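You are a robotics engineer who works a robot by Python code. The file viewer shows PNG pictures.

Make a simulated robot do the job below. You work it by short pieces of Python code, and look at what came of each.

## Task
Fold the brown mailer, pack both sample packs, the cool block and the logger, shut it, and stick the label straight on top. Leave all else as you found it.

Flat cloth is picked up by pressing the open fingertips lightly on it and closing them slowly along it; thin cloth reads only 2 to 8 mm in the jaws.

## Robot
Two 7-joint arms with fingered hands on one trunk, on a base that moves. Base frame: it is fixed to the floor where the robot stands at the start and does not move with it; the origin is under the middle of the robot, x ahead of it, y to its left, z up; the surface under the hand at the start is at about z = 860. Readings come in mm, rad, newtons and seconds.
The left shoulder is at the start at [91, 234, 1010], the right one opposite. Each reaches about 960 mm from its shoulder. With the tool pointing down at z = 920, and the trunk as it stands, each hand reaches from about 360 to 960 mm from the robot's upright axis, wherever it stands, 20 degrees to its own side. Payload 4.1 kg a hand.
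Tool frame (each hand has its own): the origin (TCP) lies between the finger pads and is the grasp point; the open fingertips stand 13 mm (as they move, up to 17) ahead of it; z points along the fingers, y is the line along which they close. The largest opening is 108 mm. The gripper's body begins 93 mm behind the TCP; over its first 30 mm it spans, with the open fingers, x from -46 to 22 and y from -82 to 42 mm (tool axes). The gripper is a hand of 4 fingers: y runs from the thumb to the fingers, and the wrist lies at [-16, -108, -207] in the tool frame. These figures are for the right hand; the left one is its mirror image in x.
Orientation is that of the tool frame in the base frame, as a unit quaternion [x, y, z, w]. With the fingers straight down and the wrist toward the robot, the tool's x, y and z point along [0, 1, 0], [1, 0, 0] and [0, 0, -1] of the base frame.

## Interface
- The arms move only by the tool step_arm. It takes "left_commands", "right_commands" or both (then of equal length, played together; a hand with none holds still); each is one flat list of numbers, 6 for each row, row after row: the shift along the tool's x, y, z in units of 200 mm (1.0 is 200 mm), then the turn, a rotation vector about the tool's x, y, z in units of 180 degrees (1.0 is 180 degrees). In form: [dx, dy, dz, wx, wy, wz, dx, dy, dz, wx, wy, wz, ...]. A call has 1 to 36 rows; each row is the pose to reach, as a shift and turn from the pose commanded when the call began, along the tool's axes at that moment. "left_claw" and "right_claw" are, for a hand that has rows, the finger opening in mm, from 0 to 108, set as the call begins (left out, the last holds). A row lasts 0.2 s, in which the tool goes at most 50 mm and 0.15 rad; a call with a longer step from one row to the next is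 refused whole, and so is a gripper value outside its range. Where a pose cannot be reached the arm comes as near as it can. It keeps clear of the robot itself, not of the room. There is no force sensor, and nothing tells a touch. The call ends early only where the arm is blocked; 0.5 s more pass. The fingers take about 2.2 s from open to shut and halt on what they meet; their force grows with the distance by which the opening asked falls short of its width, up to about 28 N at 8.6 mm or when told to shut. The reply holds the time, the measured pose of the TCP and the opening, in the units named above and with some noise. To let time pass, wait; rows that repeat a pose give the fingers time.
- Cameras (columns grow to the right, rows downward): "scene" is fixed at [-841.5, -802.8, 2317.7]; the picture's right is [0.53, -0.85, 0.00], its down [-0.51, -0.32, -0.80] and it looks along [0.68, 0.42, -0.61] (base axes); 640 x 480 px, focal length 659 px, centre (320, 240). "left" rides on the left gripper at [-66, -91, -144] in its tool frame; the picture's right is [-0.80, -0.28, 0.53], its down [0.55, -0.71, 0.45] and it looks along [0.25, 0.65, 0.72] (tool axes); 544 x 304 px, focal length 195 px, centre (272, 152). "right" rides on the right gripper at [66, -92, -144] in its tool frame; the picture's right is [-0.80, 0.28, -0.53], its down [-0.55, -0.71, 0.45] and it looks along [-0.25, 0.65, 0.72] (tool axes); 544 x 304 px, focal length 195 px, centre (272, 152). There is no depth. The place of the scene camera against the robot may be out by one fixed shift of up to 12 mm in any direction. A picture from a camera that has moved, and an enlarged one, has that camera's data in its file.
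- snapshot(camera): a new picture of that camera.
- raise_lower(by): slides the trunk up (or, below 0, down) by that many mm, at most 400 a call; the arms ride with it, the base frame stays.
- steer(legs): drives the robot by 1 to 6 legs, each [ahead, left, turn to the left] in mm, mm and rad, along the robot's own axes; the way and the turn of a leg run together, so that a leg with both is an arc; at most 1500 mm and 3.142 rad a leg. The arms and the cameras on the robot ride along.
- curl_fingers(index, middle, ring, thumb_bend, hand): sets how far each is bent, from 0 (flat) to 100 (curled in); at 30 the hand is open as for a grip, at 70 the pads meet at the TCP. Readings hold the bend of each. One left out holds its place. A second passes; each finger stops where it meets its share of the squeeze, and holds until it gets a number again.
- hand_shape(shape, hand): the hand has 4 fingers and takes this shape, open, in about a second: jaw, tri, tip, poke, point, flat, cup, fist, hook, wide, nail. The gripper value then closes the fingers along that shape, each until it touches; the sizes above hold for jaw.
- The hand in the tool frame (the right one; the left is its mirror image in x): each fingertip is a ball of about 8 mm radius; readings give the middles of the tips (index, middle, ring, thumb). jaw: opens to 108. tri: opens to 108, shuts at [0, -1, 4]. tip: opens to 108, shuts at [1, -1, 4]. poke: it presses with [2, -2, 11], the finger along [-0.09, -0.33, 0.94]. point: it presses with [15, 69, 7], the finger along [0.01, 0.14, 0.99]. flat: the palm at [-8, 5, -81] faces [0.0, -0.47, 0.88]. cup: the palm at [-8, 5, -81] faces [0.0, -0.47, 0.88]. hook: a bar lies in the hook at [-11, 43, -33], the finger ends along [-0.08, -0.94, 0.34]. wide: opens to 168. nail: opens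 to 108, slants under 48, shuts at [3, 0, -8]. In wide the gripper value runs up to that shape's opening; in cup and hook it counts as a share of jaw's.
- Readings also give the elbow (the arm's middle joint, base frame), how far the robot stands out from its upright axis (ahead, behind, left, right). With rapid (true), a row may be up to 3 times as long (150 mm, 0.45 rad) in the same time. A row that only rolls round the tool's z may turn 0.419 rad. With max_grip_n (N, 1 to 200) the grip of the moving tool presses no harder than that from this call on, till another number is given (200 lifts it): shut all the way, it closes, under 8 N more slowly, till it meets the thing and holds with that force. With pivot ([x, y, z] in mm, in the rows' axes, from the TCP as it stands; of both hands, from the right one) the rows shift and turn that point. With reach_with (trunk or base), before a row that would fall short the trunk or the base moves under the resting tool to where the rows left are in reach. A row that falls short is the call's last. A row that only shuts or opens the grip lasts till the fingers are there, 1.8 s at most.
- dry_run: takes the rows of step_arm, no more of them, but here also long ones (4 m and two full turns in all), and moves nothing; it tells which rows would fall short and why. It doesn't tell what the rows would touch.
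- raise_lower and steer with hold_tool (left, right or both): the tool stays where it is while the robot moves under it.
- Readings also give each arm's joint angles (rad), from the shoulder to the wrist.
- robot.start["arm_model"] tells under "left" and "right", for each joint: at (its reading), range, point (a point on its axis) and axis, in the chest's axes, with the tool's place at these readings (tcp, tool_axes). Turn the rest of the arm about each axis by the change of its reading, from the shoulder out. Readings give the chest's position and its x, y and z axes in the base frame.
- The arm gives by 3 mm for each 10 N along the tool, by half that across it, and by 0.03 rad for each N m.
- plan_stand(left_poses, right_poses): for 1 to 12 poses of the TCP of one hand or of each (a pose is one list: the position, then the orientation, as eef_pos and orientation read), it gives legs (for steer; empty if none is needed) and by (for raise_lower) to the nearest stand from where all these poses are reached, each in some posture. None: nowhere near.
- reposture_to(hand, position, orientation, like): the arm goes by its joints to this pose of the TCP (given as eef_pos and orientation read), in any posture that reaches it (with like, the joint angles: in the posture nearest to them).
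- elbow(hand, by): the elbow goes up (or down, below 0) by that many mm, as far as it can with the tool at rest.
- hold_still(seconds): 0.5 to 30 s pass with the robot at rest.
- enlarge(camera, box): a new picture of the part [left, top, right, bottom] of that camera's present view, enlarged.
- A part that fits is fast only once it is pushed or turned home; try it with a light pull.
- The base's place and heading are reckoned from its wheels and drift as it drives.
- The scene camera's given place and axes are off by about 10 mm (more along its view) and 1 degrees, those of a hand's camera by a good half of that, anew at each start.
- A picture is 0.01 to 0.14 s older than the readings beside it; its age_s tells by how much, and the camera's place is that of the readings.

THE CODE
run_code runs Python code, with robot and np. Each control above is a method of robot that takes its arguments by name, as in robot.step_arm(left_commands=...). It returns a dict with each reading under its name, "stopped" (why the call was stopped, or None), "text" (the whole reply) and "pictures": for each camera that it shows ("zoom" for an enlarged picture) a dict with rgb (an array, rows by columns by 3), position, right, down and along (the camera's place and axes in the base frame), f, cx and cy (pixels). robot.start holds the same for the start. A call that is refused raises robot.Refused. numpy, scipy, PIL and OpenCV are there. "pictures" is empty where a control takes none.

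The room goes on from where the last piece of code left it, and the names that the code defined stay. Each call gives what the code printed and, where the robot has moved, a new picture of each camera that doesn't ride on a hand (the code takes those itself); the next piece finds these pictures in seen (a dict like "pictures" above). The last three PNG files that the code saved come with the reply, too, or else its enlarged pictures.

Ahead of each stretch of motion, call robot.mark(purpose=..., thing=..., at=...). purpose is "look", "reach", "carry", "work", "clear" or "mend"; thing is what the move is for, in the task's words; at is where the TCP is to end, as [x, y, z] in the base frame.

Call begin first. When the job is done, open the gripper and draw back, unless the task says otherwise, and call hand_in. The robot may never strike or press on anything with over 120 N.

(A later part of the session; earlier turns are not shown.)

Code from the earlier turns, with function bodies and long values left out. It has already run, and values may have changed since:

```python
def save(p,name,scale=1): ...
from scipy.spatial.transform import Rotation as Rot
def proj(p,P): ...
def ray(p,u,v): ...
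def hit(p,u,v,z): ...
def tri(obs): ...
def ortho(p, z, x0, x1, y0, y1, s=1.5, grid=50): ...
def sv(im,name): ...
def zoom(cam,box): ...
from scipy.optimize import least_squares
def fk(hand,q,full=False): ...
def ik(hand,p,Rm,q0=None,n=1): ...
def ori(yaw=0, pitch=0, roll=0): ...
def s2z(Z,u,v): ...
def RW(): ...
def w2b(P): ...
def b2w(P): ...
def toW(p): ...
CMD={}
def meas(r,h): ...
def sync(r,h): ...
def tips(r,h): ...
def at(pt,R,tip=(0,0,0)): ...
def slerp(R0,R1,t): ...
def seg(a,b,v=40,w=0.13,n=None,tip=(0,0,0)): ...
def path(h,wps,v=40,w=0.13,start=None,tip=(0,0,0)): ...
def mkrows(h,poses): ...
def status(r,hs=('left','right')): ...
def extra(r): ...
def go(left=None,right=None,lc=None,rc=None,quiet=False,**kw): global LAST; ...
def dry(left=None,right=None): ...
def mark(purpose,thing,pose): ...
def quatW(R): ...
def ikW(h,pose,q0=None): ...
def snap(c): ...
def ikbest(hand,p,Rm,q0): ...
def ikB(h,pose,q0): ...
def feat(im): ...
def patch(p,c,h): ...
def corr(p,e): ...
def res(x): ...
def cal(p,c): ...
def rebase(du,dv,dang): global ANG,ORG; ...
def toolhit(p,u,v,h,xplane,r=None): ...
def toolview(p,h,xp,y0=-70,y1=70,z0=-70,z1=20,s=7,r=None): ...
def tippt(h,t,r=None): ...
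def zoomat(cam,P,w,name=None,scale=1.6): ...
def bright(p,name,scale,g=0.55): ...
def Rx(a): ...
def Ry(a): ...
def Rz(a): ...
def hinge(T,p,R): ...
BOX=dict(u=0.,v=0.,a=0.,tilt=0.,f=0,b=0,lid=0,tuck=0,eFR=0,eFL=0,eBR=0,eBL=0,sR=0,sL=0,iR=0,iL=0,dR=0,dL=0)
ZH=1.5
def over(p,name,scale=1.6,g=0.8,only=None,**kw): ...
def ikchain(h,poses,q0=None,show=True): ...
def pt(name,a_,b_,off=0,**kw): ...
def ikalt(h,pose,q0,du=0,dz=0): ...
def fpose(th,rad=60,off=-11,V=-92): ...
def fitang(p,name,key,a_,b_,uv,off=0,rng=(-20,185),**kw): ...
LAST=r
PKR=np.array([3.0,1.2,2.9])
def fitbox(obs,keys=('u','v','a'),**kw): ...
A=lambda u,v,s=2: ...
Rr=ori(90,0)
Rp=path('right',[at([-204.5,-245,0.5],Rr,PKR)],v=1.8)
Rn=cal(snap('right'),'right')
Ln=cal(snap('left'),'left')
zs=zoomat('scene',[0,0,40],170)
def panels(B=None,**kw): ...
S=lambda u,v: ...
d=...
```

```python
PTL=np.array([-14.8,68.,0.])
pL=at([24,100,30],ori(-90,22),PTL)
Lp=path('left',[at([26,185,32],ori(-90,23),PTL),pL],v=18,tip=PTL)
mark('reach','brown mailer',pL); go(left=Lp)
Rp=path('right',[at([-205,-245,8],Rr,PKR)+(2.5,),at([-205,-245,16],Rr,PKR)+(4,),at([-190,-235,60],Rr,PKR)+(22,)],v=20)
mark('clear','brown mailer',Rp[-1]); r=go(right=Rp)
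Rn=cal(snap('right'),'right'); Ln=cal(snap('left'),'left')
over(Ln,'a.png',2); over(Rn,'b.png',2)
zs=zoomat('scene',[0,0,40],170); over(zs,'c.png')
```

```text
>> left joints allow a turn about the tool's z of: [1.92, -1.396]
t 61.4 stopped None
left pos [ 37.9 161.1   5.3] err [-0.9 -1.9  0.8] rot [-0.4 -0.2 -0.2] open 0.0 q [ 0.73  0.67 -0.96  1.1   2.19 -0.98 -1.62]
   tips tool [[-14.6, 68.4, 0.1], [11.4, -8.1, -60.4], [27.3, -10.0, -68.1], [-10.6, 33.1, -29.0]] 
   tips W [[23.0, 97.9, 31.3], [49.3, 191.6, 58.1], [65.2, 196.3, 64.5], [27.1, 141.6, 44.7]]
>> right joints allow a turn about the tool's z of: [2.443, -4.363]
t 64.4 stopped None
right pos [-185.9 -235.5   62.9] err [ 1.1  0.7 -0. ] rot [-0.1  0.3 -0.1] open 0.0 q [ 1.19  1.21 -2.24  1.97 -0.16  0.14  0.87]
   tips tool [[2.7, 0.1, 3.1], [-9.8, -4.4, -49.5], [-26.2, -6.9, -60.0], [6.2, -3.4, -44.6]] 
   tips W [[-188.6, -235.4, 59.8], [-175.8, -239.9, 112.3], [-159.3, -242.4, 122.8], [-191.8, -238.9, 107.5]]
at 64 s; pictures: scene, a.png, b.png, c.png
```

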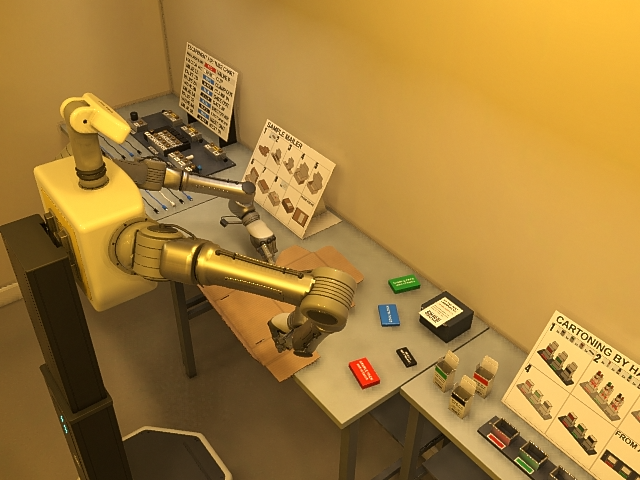

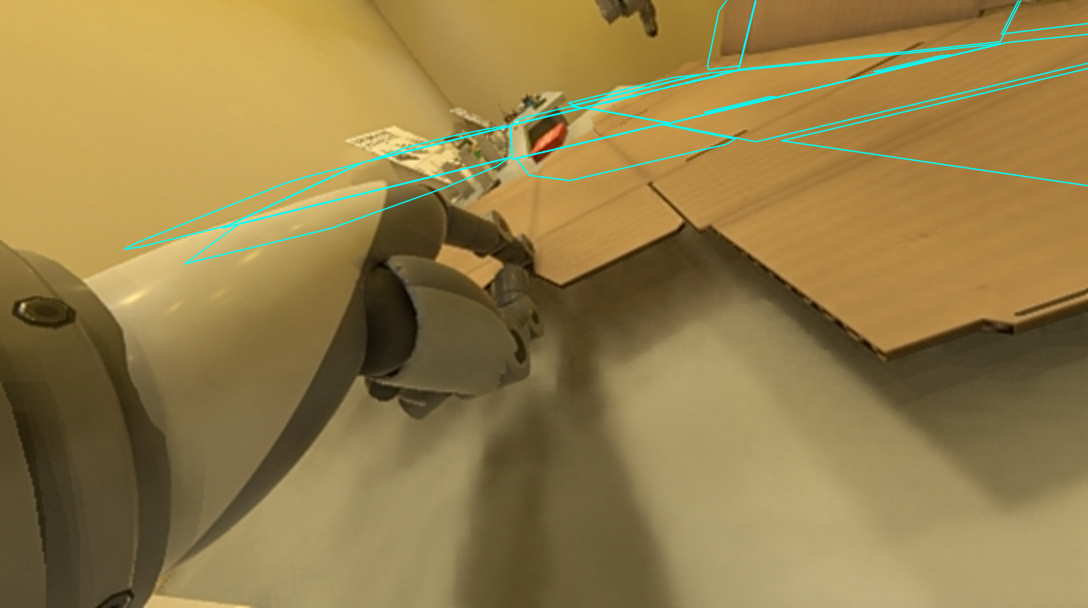

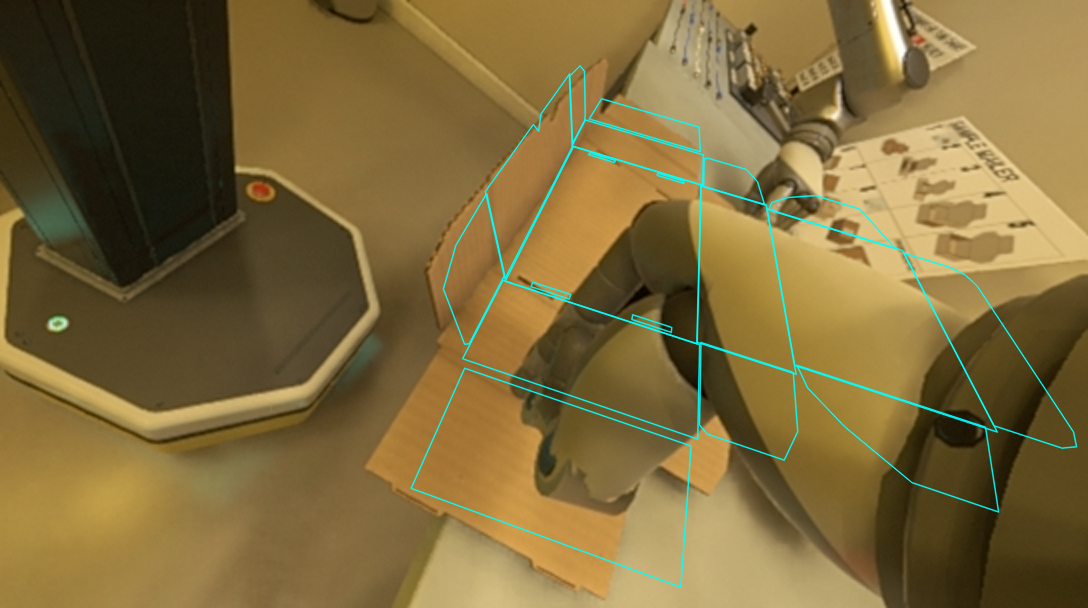

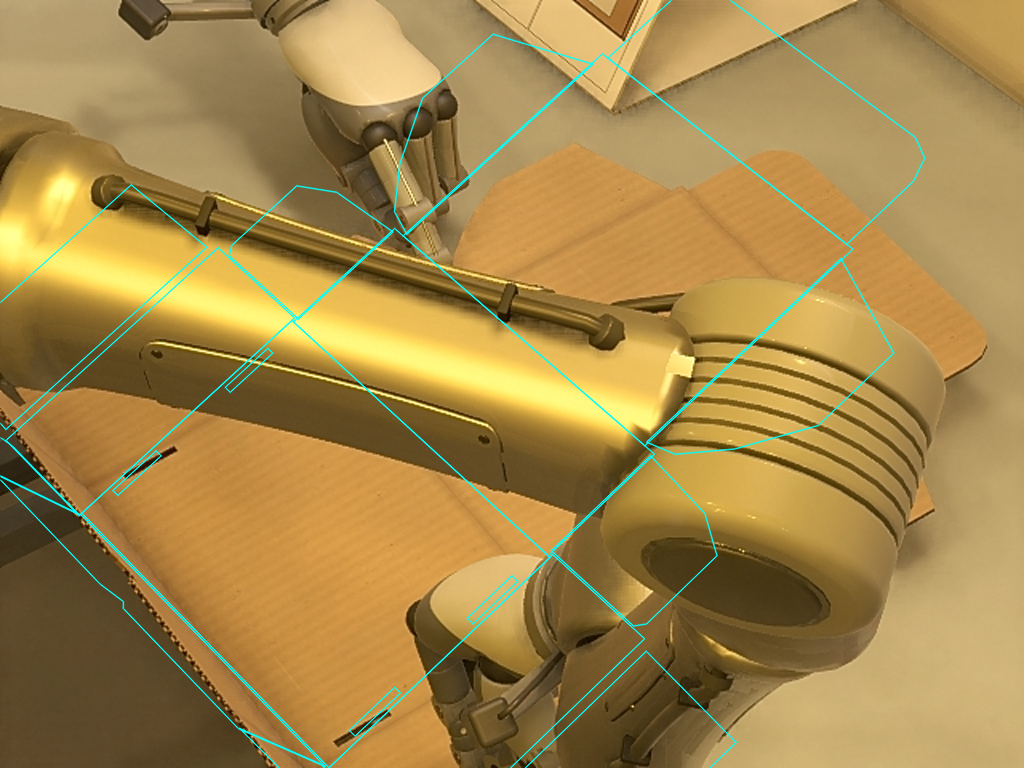

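```python
T=tips(LAST,'left')
za=zoomat('left',T[0],110); bright(za,'a.png',2,0.7)
zb=zoomat('right',T[0],80); bright(zb,'b.png',2,0.7)
zc=zoomat('scene',T[0],90); bright(zc,'c.png',1.6,0.8)
def fit6(obs,x0,**kw):
    def f(x):
        M=Rot.from_euler('xyz',x[3:6],degrees=True).as_matrix(); o=[]
        for p,name,a_,b_,uv in obs:
            X=M@pt(name,a_,b_,1.5,u=0,v=0,a=0,tilt=0,**kw)+x[:3]; oo,dd=ray(p,*uv); o+=list(np.cross(X-oo,dd))
        return o
    s=least_squares(f,x0); print(s.x.round(1),'res',np.linalg.norm(s.fun.reshape(-1,3),axis=1).round(1)); return s.x
x6=fit6([(zs,'dL',271,172,S(575,144)),(zs,'lid',301,107,S(684,186)),(zs,'dR',271,-172,S(933,510)),(zs,'base',-40.5,-111,S(362,728)),(zs,'base',-40.5,111,S(150,464)),(Rn,'iR',-71,-272,A(365,468)),(Rn,'iR',71,-272,A(607,597)),(Ln,'iL',71,272,A(884,353)),(Ln,'eBL',133,186.5,A(562,285))],[-140,0,0,0,0,-5],b=0,lid=0)
```

```text
[-137.7  -15.8    8.9    1.9   -7.5   -3.9] res [1.  0.9 1.9 0.7 1.3 0.2 2.6 0.8 1.3]
at 64 s; pictures: a.png, b.png, c.png
```

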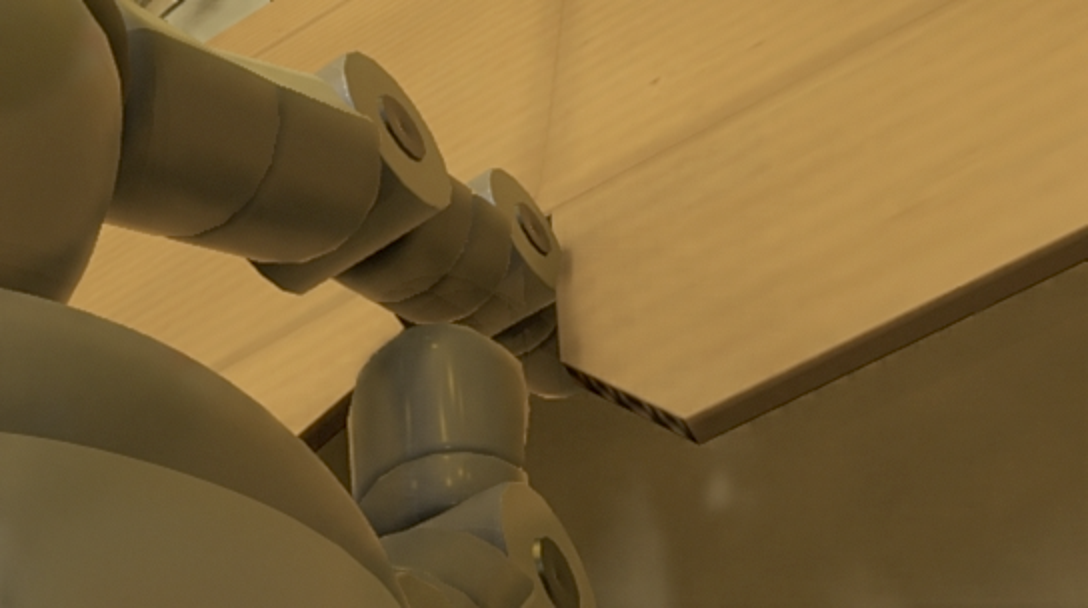

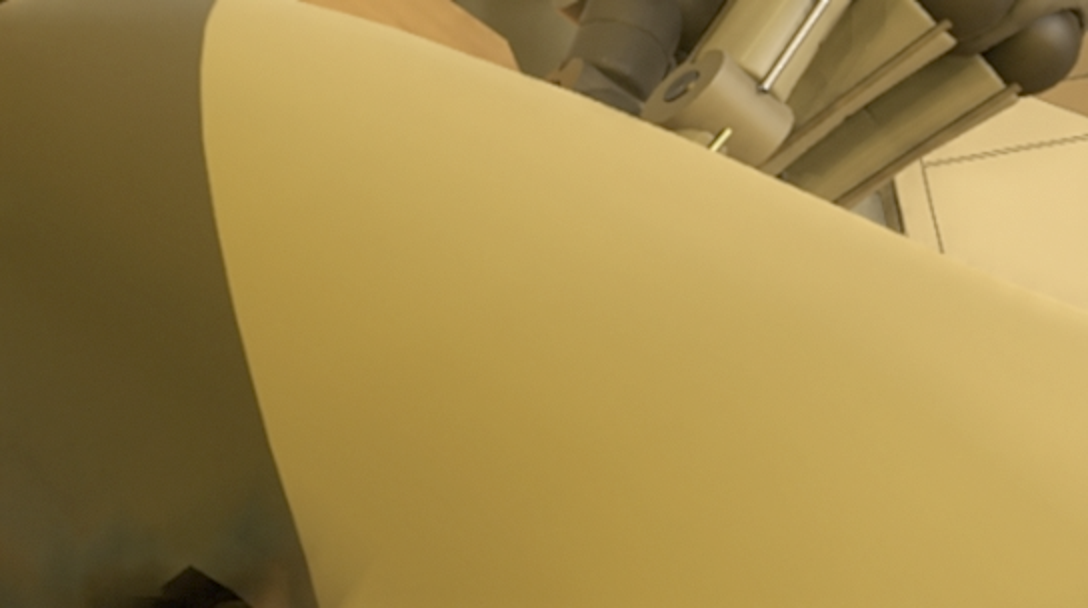

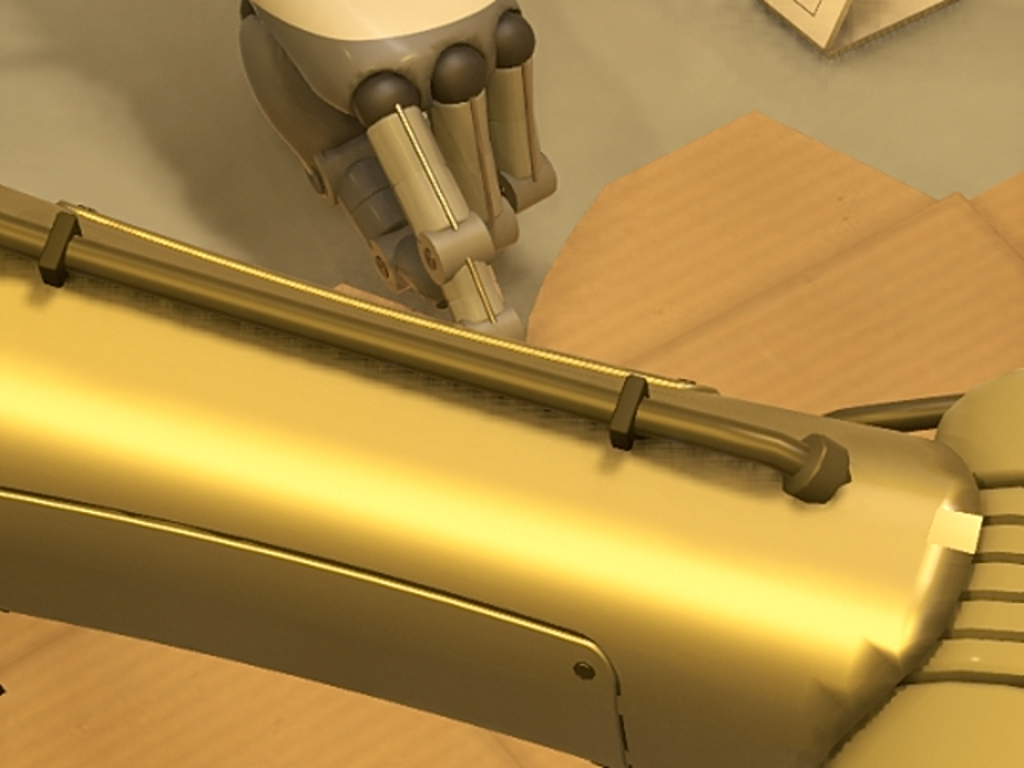

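```python
Rh=ori(58,8)
Rp=path('right',[at([-160,-150,65],ori(80,3),PKR),at([-146,-40,50],Rh,PKR),at([-146,-28,24],Rh,PKR)+(14,)],v=30,tip=PKR)
mark('mend','brown mailer',Rp[-1]); go(right=Rp)
Rp=seg(CMD['right'],at([-146,-28,1.5],Rh,PKR),n=7)
c=CMD['left']; l1=at([23,97,30],ori(-90,23),PTL); l2=at([21,91,30],ori(-90,26),PTL)
Lp=seg(c,l1,n=3,tip=PTL)+seg(l1,l2,n=4,tip=PTL)
mark('work','brown mailer',Rp[-1]); r=go(left=Lp,right=Rp)
BOX.update(u=-137,v=-16,a=-4,tilt=0,b=25,lid=0)
Rn=cal(snap('right'),'right'); Ln=cal(snap('left'),'left')
over(Ln,'a.png',2); over(Rn,'b.png',2)
za=zoomat('left',tips(LAST,'left')[0],110); bright(za,'c.png',2,0.7)
```

```text
>> right joints allow a turn about the tool's z of: [2.269, -4.189]
t 66.9 stopped None
right pos [-143.4  -28.9   26.4] err [ 0.9  2.  -0.3] rot [-0.1  0.1 -0.1] open 0.0 q [ 0.78  0.81 -1.75  1.96 -0.18 -0.54  1.23]
   tips tool [[2.7, 0.1, 3.1], [-9.8, -4.4, -49.5], [-26.2, -6.9, -60.0], [6.2, -3.4, -44.6]] 
   tips W [[-145.4, -27.1, 23.3], [-141.0, -43.6, 74.8], [-129.2, -55.7, 84.9], [-153.7, -33.7, 70.1]]
>> left joints allow a turn about the tool's z of: [0.698, -1.396]
>> right joints allow a turn about the tool's z of: [2.443, -5.411]
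t 68.9 stopped None
left pos [ 34.8 154.5  -1.8] err [-1.   2.3 -2. ] rot [0.2 0.2 0.3] open 103.7 q [ 0.7   0.63 -0.91  1.04  2.22 -1.02 -1.68]
   tips tool [[-14.6, 62.9, 2.0], [11.4, -8.1, -60.4], [27.3, -10.0, -68.1], [-10.6, 33.1, -29.0]] 
   tips W [[20.6, 96.9, 23.8], [46.2, 188.1, 49.0], [62.1, 193.3, 55.1], [24.4, 137.2, 38.7]]
right pos [-142.3  -28.3   15. ] err [ 2.   2.6 10.8] rot [ 0.5 -0.2 -0. ] open 0.0 q [ 0.76  0.8  -1.75  1.9  -0.22 -0.5   1.25]
   tips tool [[2.7, -3.3, 2.4], [-9.8, -4.4, -49.5], [-26.2, -6.9, -60.0], [6.2, -3.4, -44.6]] 
   tips W [[-146.1, -29.3, 12.1], [-140.1, -43.4, 63.3], [-128.3, -55.6, 73.3], [-152.8, -33.5, 58.6]]
at 69 s; pictures: scene, a.png, b.png, c.png
```

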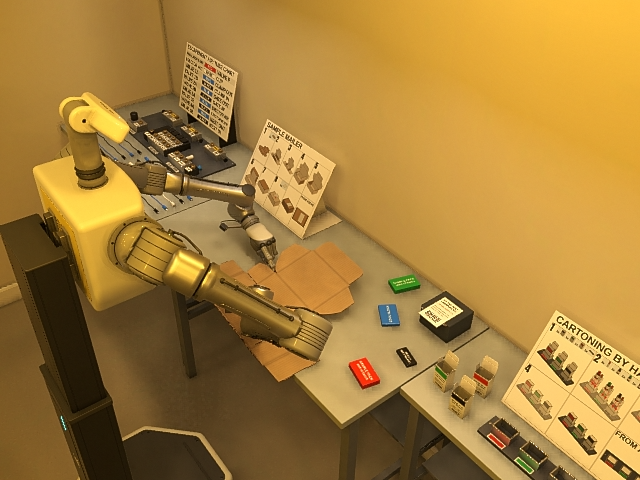

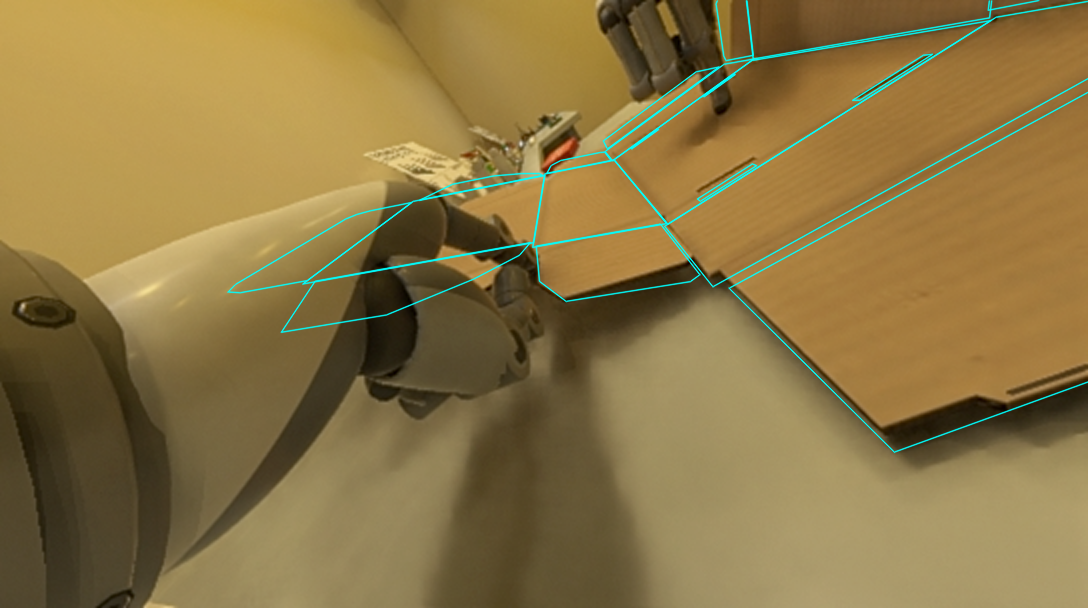

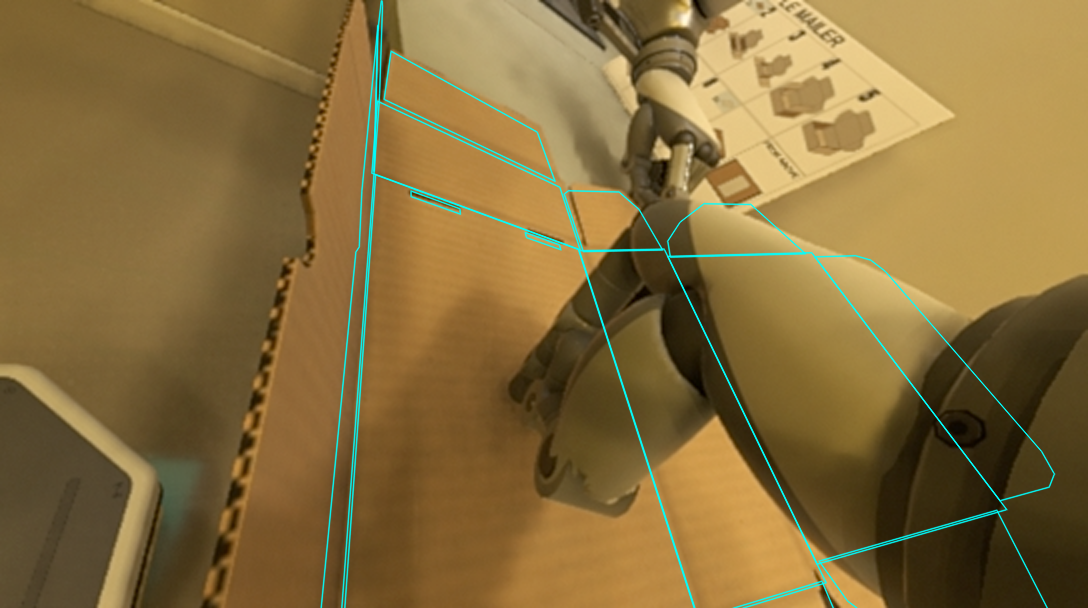

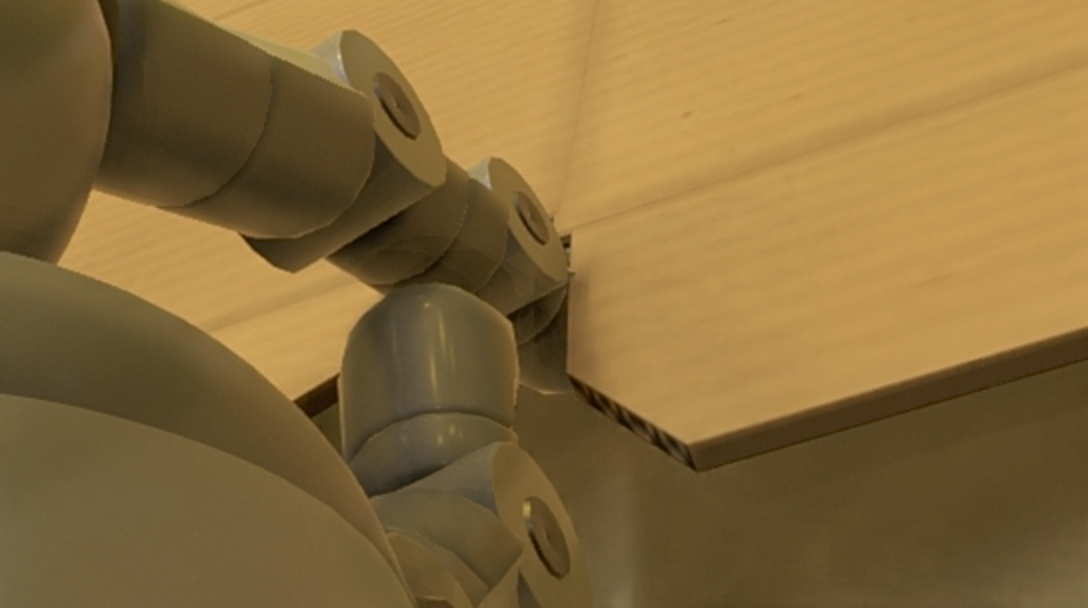

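```python
def fitall(obs,x0,keys,**kw):
    def f(x):
        M=Rot.from_euler('xyz',x[3:6],degrees=True).as_matrix(); o=[]; d={**kw,**dict(zip(keys,x[6:]))}
        for p,name,a_,b_,uv in obs:
            X=M@pt(name,a_,b_,1.5,u=0,v=0,a=0,tilt=0,**d)+x[:3]; oo,dd=ray(p,*uv); o+=list(np.cross(X-oo,dd))
        return o
    s=least_squares(f,list(x0)+[BOX[k] for k in keys]); print(s.x[:6].round(1),dict(zip(keys,s.x[6:].round(1))),'res',np.linalg.norm(s.fun.reshape(-1,3),axis=1).round(1)); return s.x
zs=zoomat('scene',[-30,-20,20],190); over(zs,'a.png')
x=fitall([(Ln,'iL',71,272,A(881,427)),(Ln,'eBL',133,186.5,A(563,295)),(Ln,'base',40.5,111,A(727,175)),(Ln,'base',-40.5,111,A(893,75)),(Rn,'base',40.5,111,A(547,237)),(Rn,'base',-40.5,111,A(438,202)),(Rn,'iL',71,272,A(540,127)),(Rn,'f',-151,11.5,A(312,180)),(Rn,'f',-151,-11.5,A(293,260))],[-137,-16,0,0,0,-4],['f','b'])
```

```text
[-138.4  -16.1    0.8    0.2   -1.9   -4.3] {'f': np.float64(67.8), 'b': np.float64(20.0)} res [0.8 0.5 1.6 0.8 1.1 1.6 0.3 2.1 1.5]
at 69 s; pictures: a.png
```

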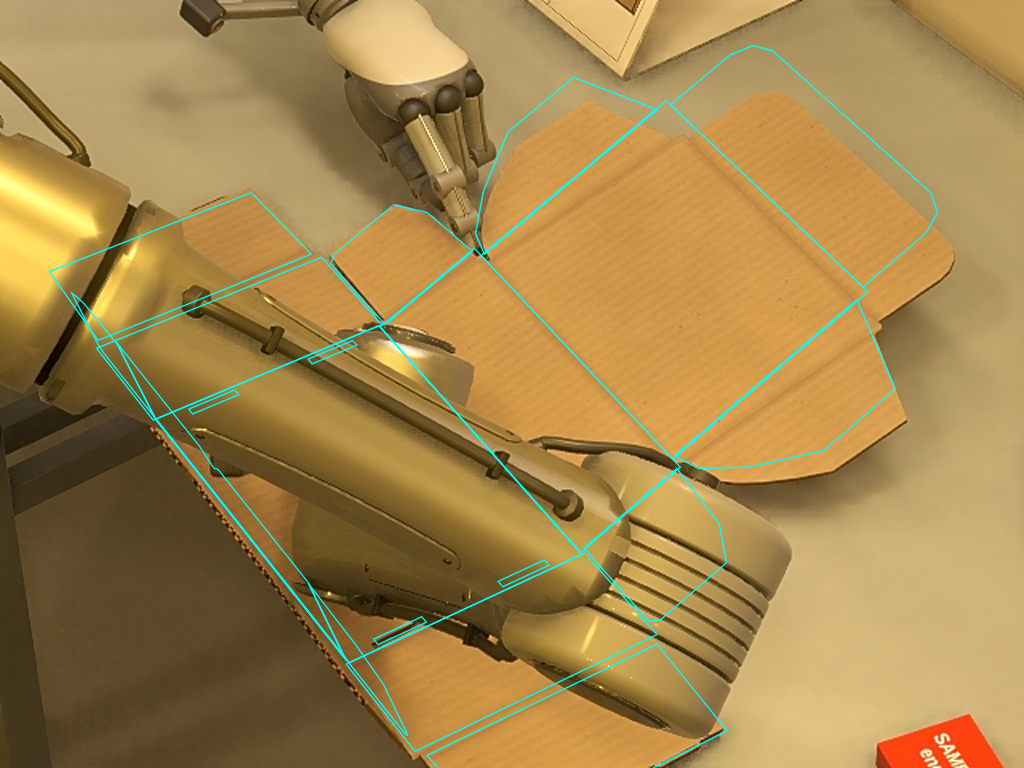

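```python
BOX.update(u=-138.4,v=-16,a=-4.3,f=68,b=20)
def bpose(th,rho,V,pitch,yaw,off=-12,roll=0): return at(pt('b',76+rho,V,off,b=th),ori(yaw,pitch,roll),PTL)
Lp=[]
for th in np.linspace(27,96,14):
    k=np.clip((th-20)/55,0,1)
    Lp.append(bpose(th,77-9*k,121-21*k,26+18*k,-90-14*k))
print(CMD['left'][0]+CMD['left'][1]@PTL,Lp[0][0]+Lp[0][1]@PTL)
ikchain('left',Lp[::3]); dry(Lp)
```

```text
[21. 91. 30.] [19.54000871 90.7857195  25.35415818]
   [ 36. 150.  -7.] e0 margin 0.62 j5 [ 0.72  0.56 -0.86  0.88  2.24 -1.14 -1.78]
   [ 29. 140.   5.] e0 margin 0.59 j5 [ 0.74  0.51 -0.81  0.77  2.28 -1.28 -1.87]
   [ 17. 130.  14.] e0 margin 0.57 j5 [ 0.77  0.45 -0.76  0.64  2.29 -1.44 -1.95]
   [  1. 120.  18.] e0 margin 0.35 j4 [ 0.81  0.33 -0.57  0.38  2.15 -1.65 -2.05]
   [-17. 121.  23.] e0 margin 0.48 j6 [ 0.67  0.44 -0.61  0.76  2.2  -1.53 -1.9 ]
dry: every row is in reach
left fingertips at the last pose, as now bent (base frame): [[447.0, 220.0, 927.0], [520.0, 284.0, 923.0], [537.0, 281.0, 926.0], [473.0, 253.0, 929.0]]
at 69 s; pictures: scene
```

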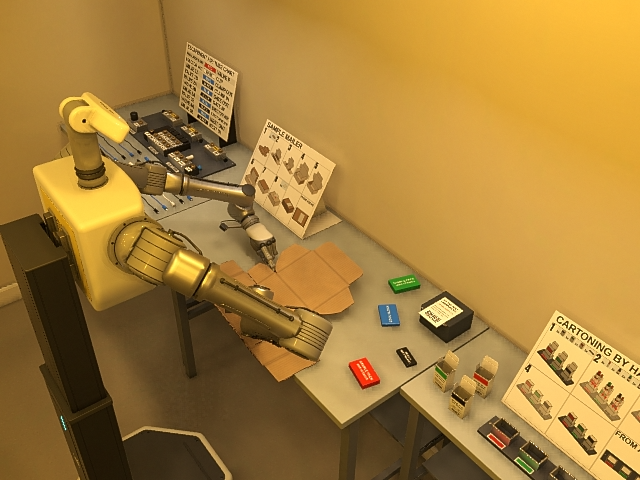

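```python
Lp=[bpose(34,77,121,27,-91),bpose(39,77,121,29,-92),bpose(44,77,120,32,-93),bpose(49,76,119,35,-94),bpose(54,76,117,38,-96),bpose(58,75,115,40,-97)]
Rp=[(CMD['right'][0]+[0,0,-2],CMD['right'][1])]
mark('work','brown mailer',Lp[-1]); r=go(left=Lp,right=Rp)
BOX.update(b=55)
Rn=cal(snap('right'),'right'); Ln=cal(snap('left'),'left')
over(Ln,'a.png',2); zs=zoomat('scene',[-30,20,80],190); over(zs,'b.png')
za=zoomat('left',tips(LAST,'left')[0],130); bright(za,'c.png',2,0.7)
```

```text
>> left joints allow a turn about the tool's z of: [0.175, -1.745]
>> right joints allow a turn about the tool's z of: [2.443, -5.411]
t 70.6 stopped None
left pos [ 16.6 142.6  15.2] err [-1.1  3.6 -0.3] rot [-0.2  0.1  0.1] open 103.7 q [ 0.72  0.49 -0.74  0.7   2.32 -1.4  -1.93]
   tips tool [[-14.8, 66.4, -0.5], [11.4, -8.1, -60.4], [27.3, -10.0, -68.1], [-10.6, 33.1, -29.0]] 
   tips W [[-4.1, 94.4, 58.4], [33.5, 186.1, 56.1], [50.0, 190.5, 60.7], [5.4, 137.4, 58.7]]
right pos [-142.   -28.2   14.1] err [ 2.3  2.7 11.9] rot [ 0.4 -0.1 -0. ] open 0.0 q [ 0.76  0.8  -1.75  1.9  -0.22 -0.5   1.25]
   tips tool [[2.7, -3.3, 2.4], [-9.8, -4.4, -49.5], [-26.2, -6.9, -60.0], [6.2, -3.4, -44.6]] 
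   tips W [[-145.8, -29.2, 11.3], [-139.7, -43.3, 62.4], [-127.9, -55.4, 72.4], [-152.4, -33.3, 57.7]]
at 71 s; pictures: scene, a.png, b.png, c.png
```

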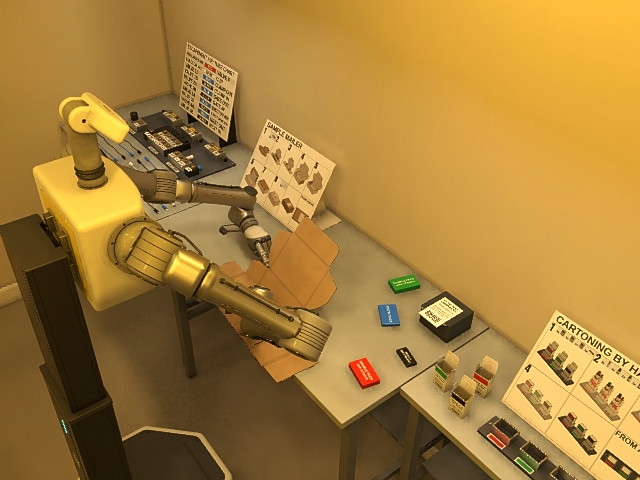

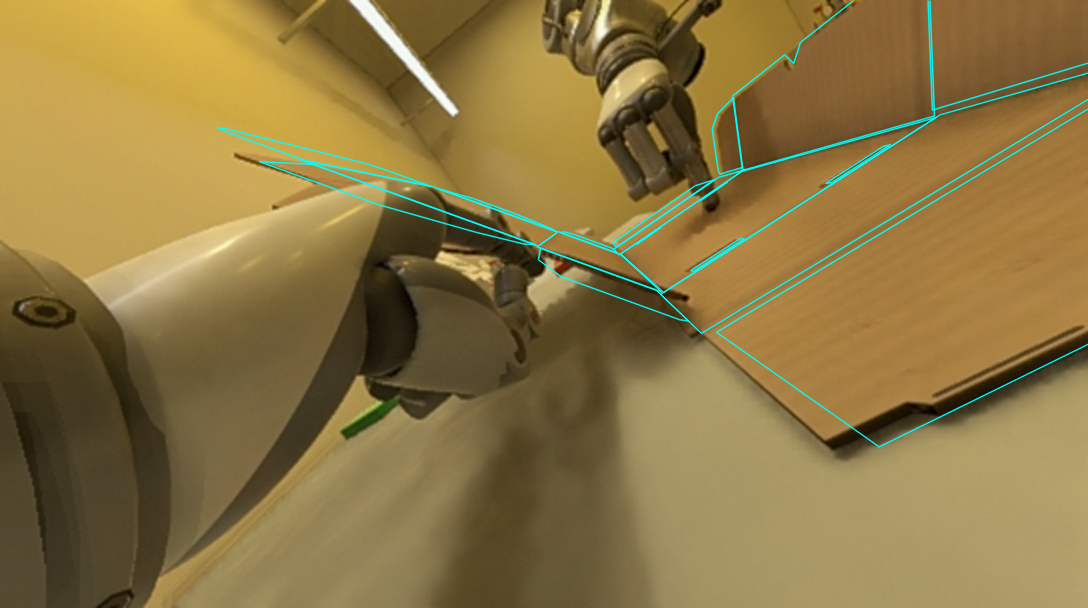

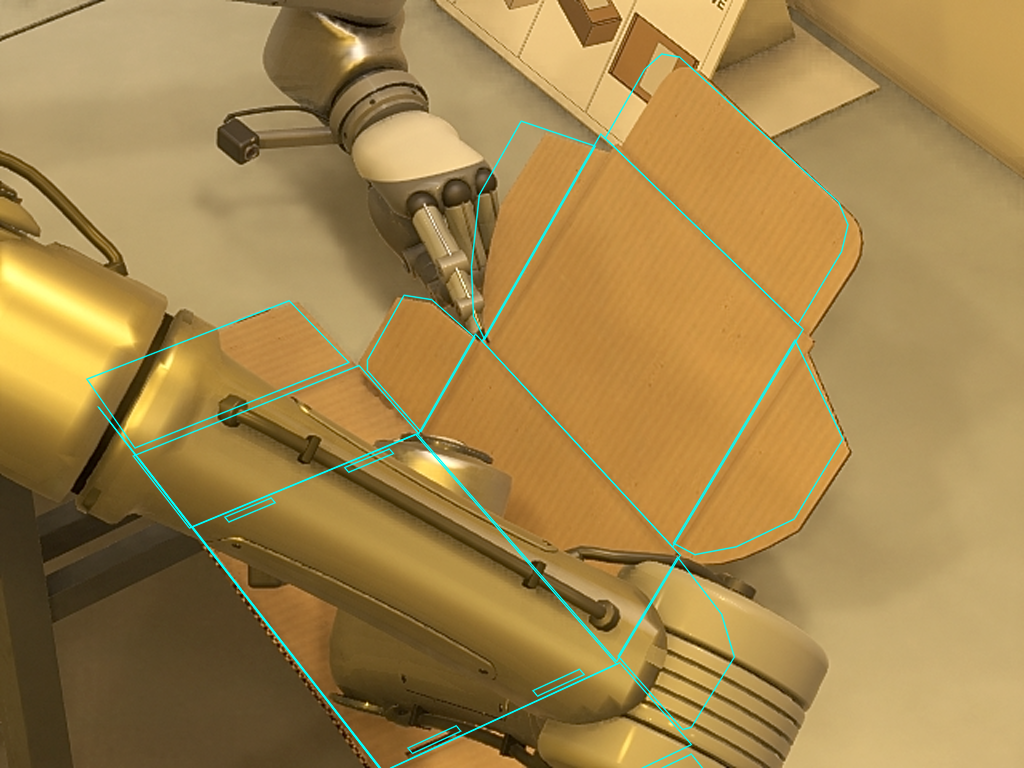

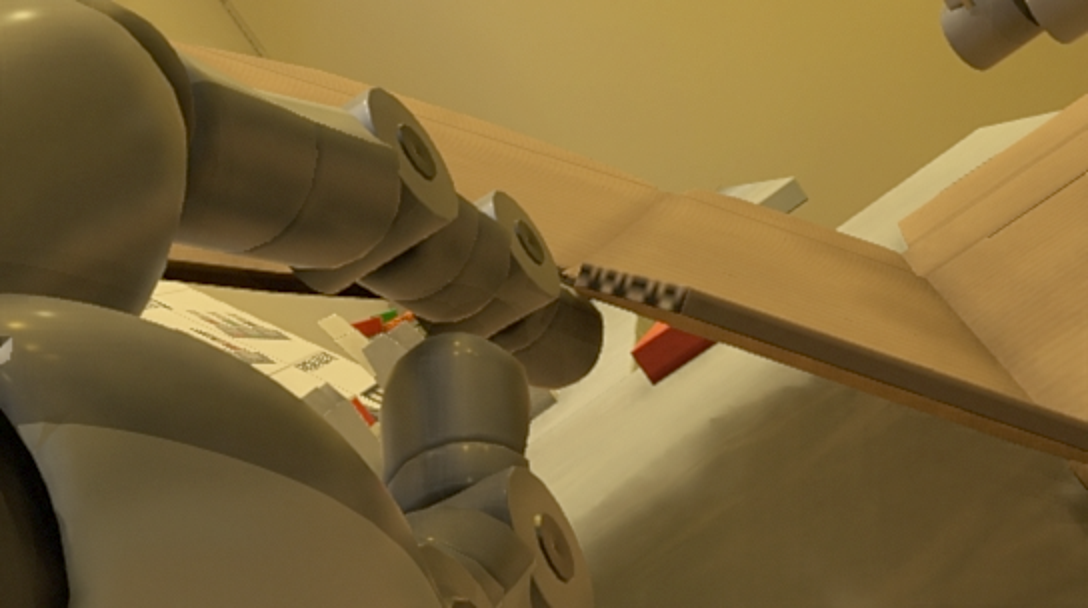

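```python
zr=zoomat('right',[10,160,50],110); bright(zr,'a.png',2,0.7)
zs2=zoomat('scene',[10,160,60],80); bright(zs2,'b.png',1.6,0.7)
x=fitall([(Ln,'iL',71,272,A(829,440)),(Ln,'base',40.5,111,A(715,256)),(Ln,'base',-40.5,111,A(856,165)),(zs,'dR',271,-172,S(850,452)),(zs,'lid',301,-107,S(812,340)),(zs,'lid',301,107,S(612,149)),(zs,'dL',271,172,S(545,137)),(zs,'eBL',133,186.5,S(402,296)),(zs,'iL',71,272,S(298,302)),(zs,'b',151,107,S(487,341)),(Ln,'f',-151,11.5,A(800,45))],[-137,-16,0,0,0,-4],['f','b','lid','dL','eBL'])
```

```text
[-140.1  -18.6   -2.    -0.    -0.4   -5.4] {'f': np.float64(69.0), 'b': np.float64(54.4), 'lid': np.float64(-2.9), 'dL': np.float64(-8.5), 'eBL': np.float64(5.0)} res [1.8 1.1 1.2 1.2 1.1 3.7 2.4 1.2 0.5 3.5 0. ]
at 71 s; pictures: a.png, b.png
```

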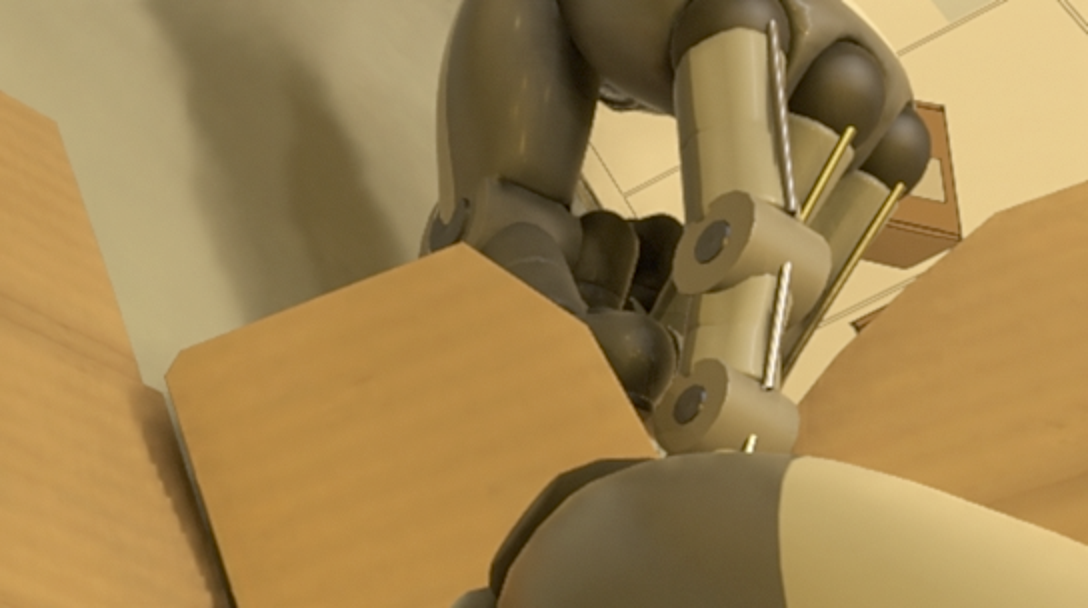

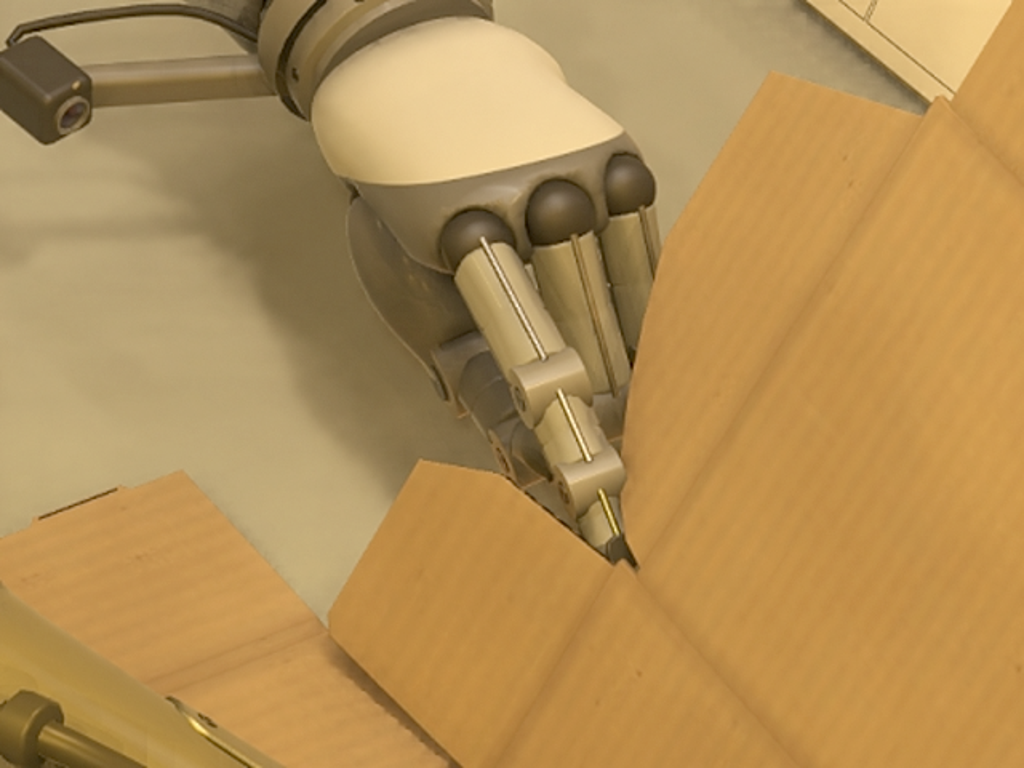

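```python
BOX.update(u=-140,v=-18.5,a=-5.4,f=69,b=55)
Lp=[bpose(63,74,121,42,-100),bpose(69,72,121,44,-103),bpose(75,70,119,45,-106),bpose(81,68,114,46,-109),bpose(87,67,107,46,-111),bpose(93,66,99,45,-113,roll=0),bpose(98,66,92,43,-114,roll=0)]
ikchain('left',Lp[::2]); dry(Lp)
```

```text
[ 15. 138.  17.] e0 margin 0.44 j4 [ 0.79  0.4  -0.68  0.47  2.27 -1.55 -2.02]
   [  5. 132.  19.] e7 margin 0.22 j6 [ 0.8   0.25 -0.03  0.36  1.61 -1.79 -2.04]
   [ -7. 118.  20.] e10 margin 0.18 j6 [ 0.81  0.23 -0.05  0.36  1.6  -1.83 -2.05]
   [-18. 105.  23.] e1 margin 0.20 j6 [ 0.83  0.23 -0.28  0.37  1.75 -1.81 -2.05]
dry: left hand would fall short: row 2, 3, 4, 5, 6 (row 2: the arm is stretched; short by 3.0 mm and 0.035 rad; another posture of the arm reaches the last pose; with reach_with the robot looks for a place from which the rows are in reach)
left fingertips at the last pose, as now bent (base frame): [[439.0, 208.0, 930.0], [524.0, 260.0, 923.0], [540.0, 254.0, 926.0], [472.0, 237.0, 928.0]]
at 71 s; pictures: scene
```

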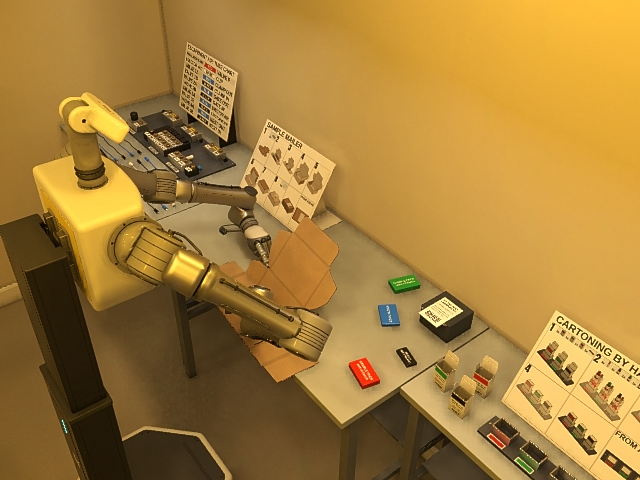

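```python
Lp=[bpose(63,74,121,41,-98.5),bpose(69,72,121,42,-100),bpose(75,70,119,42,-102),bpose(81,68,114,41,-104),bpose(87,67,107,39,-106),bpose(93,66,99,37,-108),bpose(99,66,92,35,-109)]
rr=dry(Lp)
if 'every row' in rr['text']:
    mark('work','brown mailer',Lp[-1]); r=go(left=Lp); status(r,['right'])
    BOX.update(b=97)
    Rn=cal(snap('right'),'right'); Ln=cal(snap('left'),'left')
    over(Ln,'a.png',2); zs=zoomat('scene',[-80,0,110],190); over(zs,'b.png'); over(Rn,'c.png',2)
```

```text
dry: every row is in reach
left fingertips at the last pose, as now bent (base frame): [[438.0, 209.0, 930.0], [518.0, 268.0, 936.0], [534.0, 262.0, 941.0], [468.0, 241.0, 934.0]]
>> left joints allow a turn about the tool's z of: [1.571, -1.92]
t 72.5 stopped None
left pos [-23.4 110.8  31.1] err [-2.3 -2.8  0.4] rot [-0.1  0.2  0.2] open 0.2 q [ 0.73  0.56 -0.88  0.99  2.28 -1.36 -1.82]
   tips tool [[-16.3, 76.1, -2.9], [11.4, -8.1, -60.4], [27.3, -10.0, -68.1], [-10.6, 33.1, -29.0]] 
   tips W [[-58.2, 58.7, 77.4], [0.9, 146.3, 75.8], [17.9, 146.8, 80.9], [-36.6, 104.4, 73.9]]
t 72.5 stopped None
right pos [-144.3  -31.6   12.7] err [ 0.  -0.6 10.5] rot [ 0.5 -0.  -0. ] open 0.0 q [ 0.76  0.8  -1.75  1.91 -0.22 -0.5   1.25]
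   tips tool [[2.7, -3.3, 2.4], [-9.8, -4.4, -49.5], [-26.2, -6.9, -60.0], [6.2, -3.4, -44.6]] 
   tips W [[-148.1, -32.6, 9.9], [-141.9, -46.7, 61.0], [-130.1, -58.9, 70.9], [-154.6, -36.8, 56.3]]
at 72 s; pictures: scene, a.png, b.png, c.png
```

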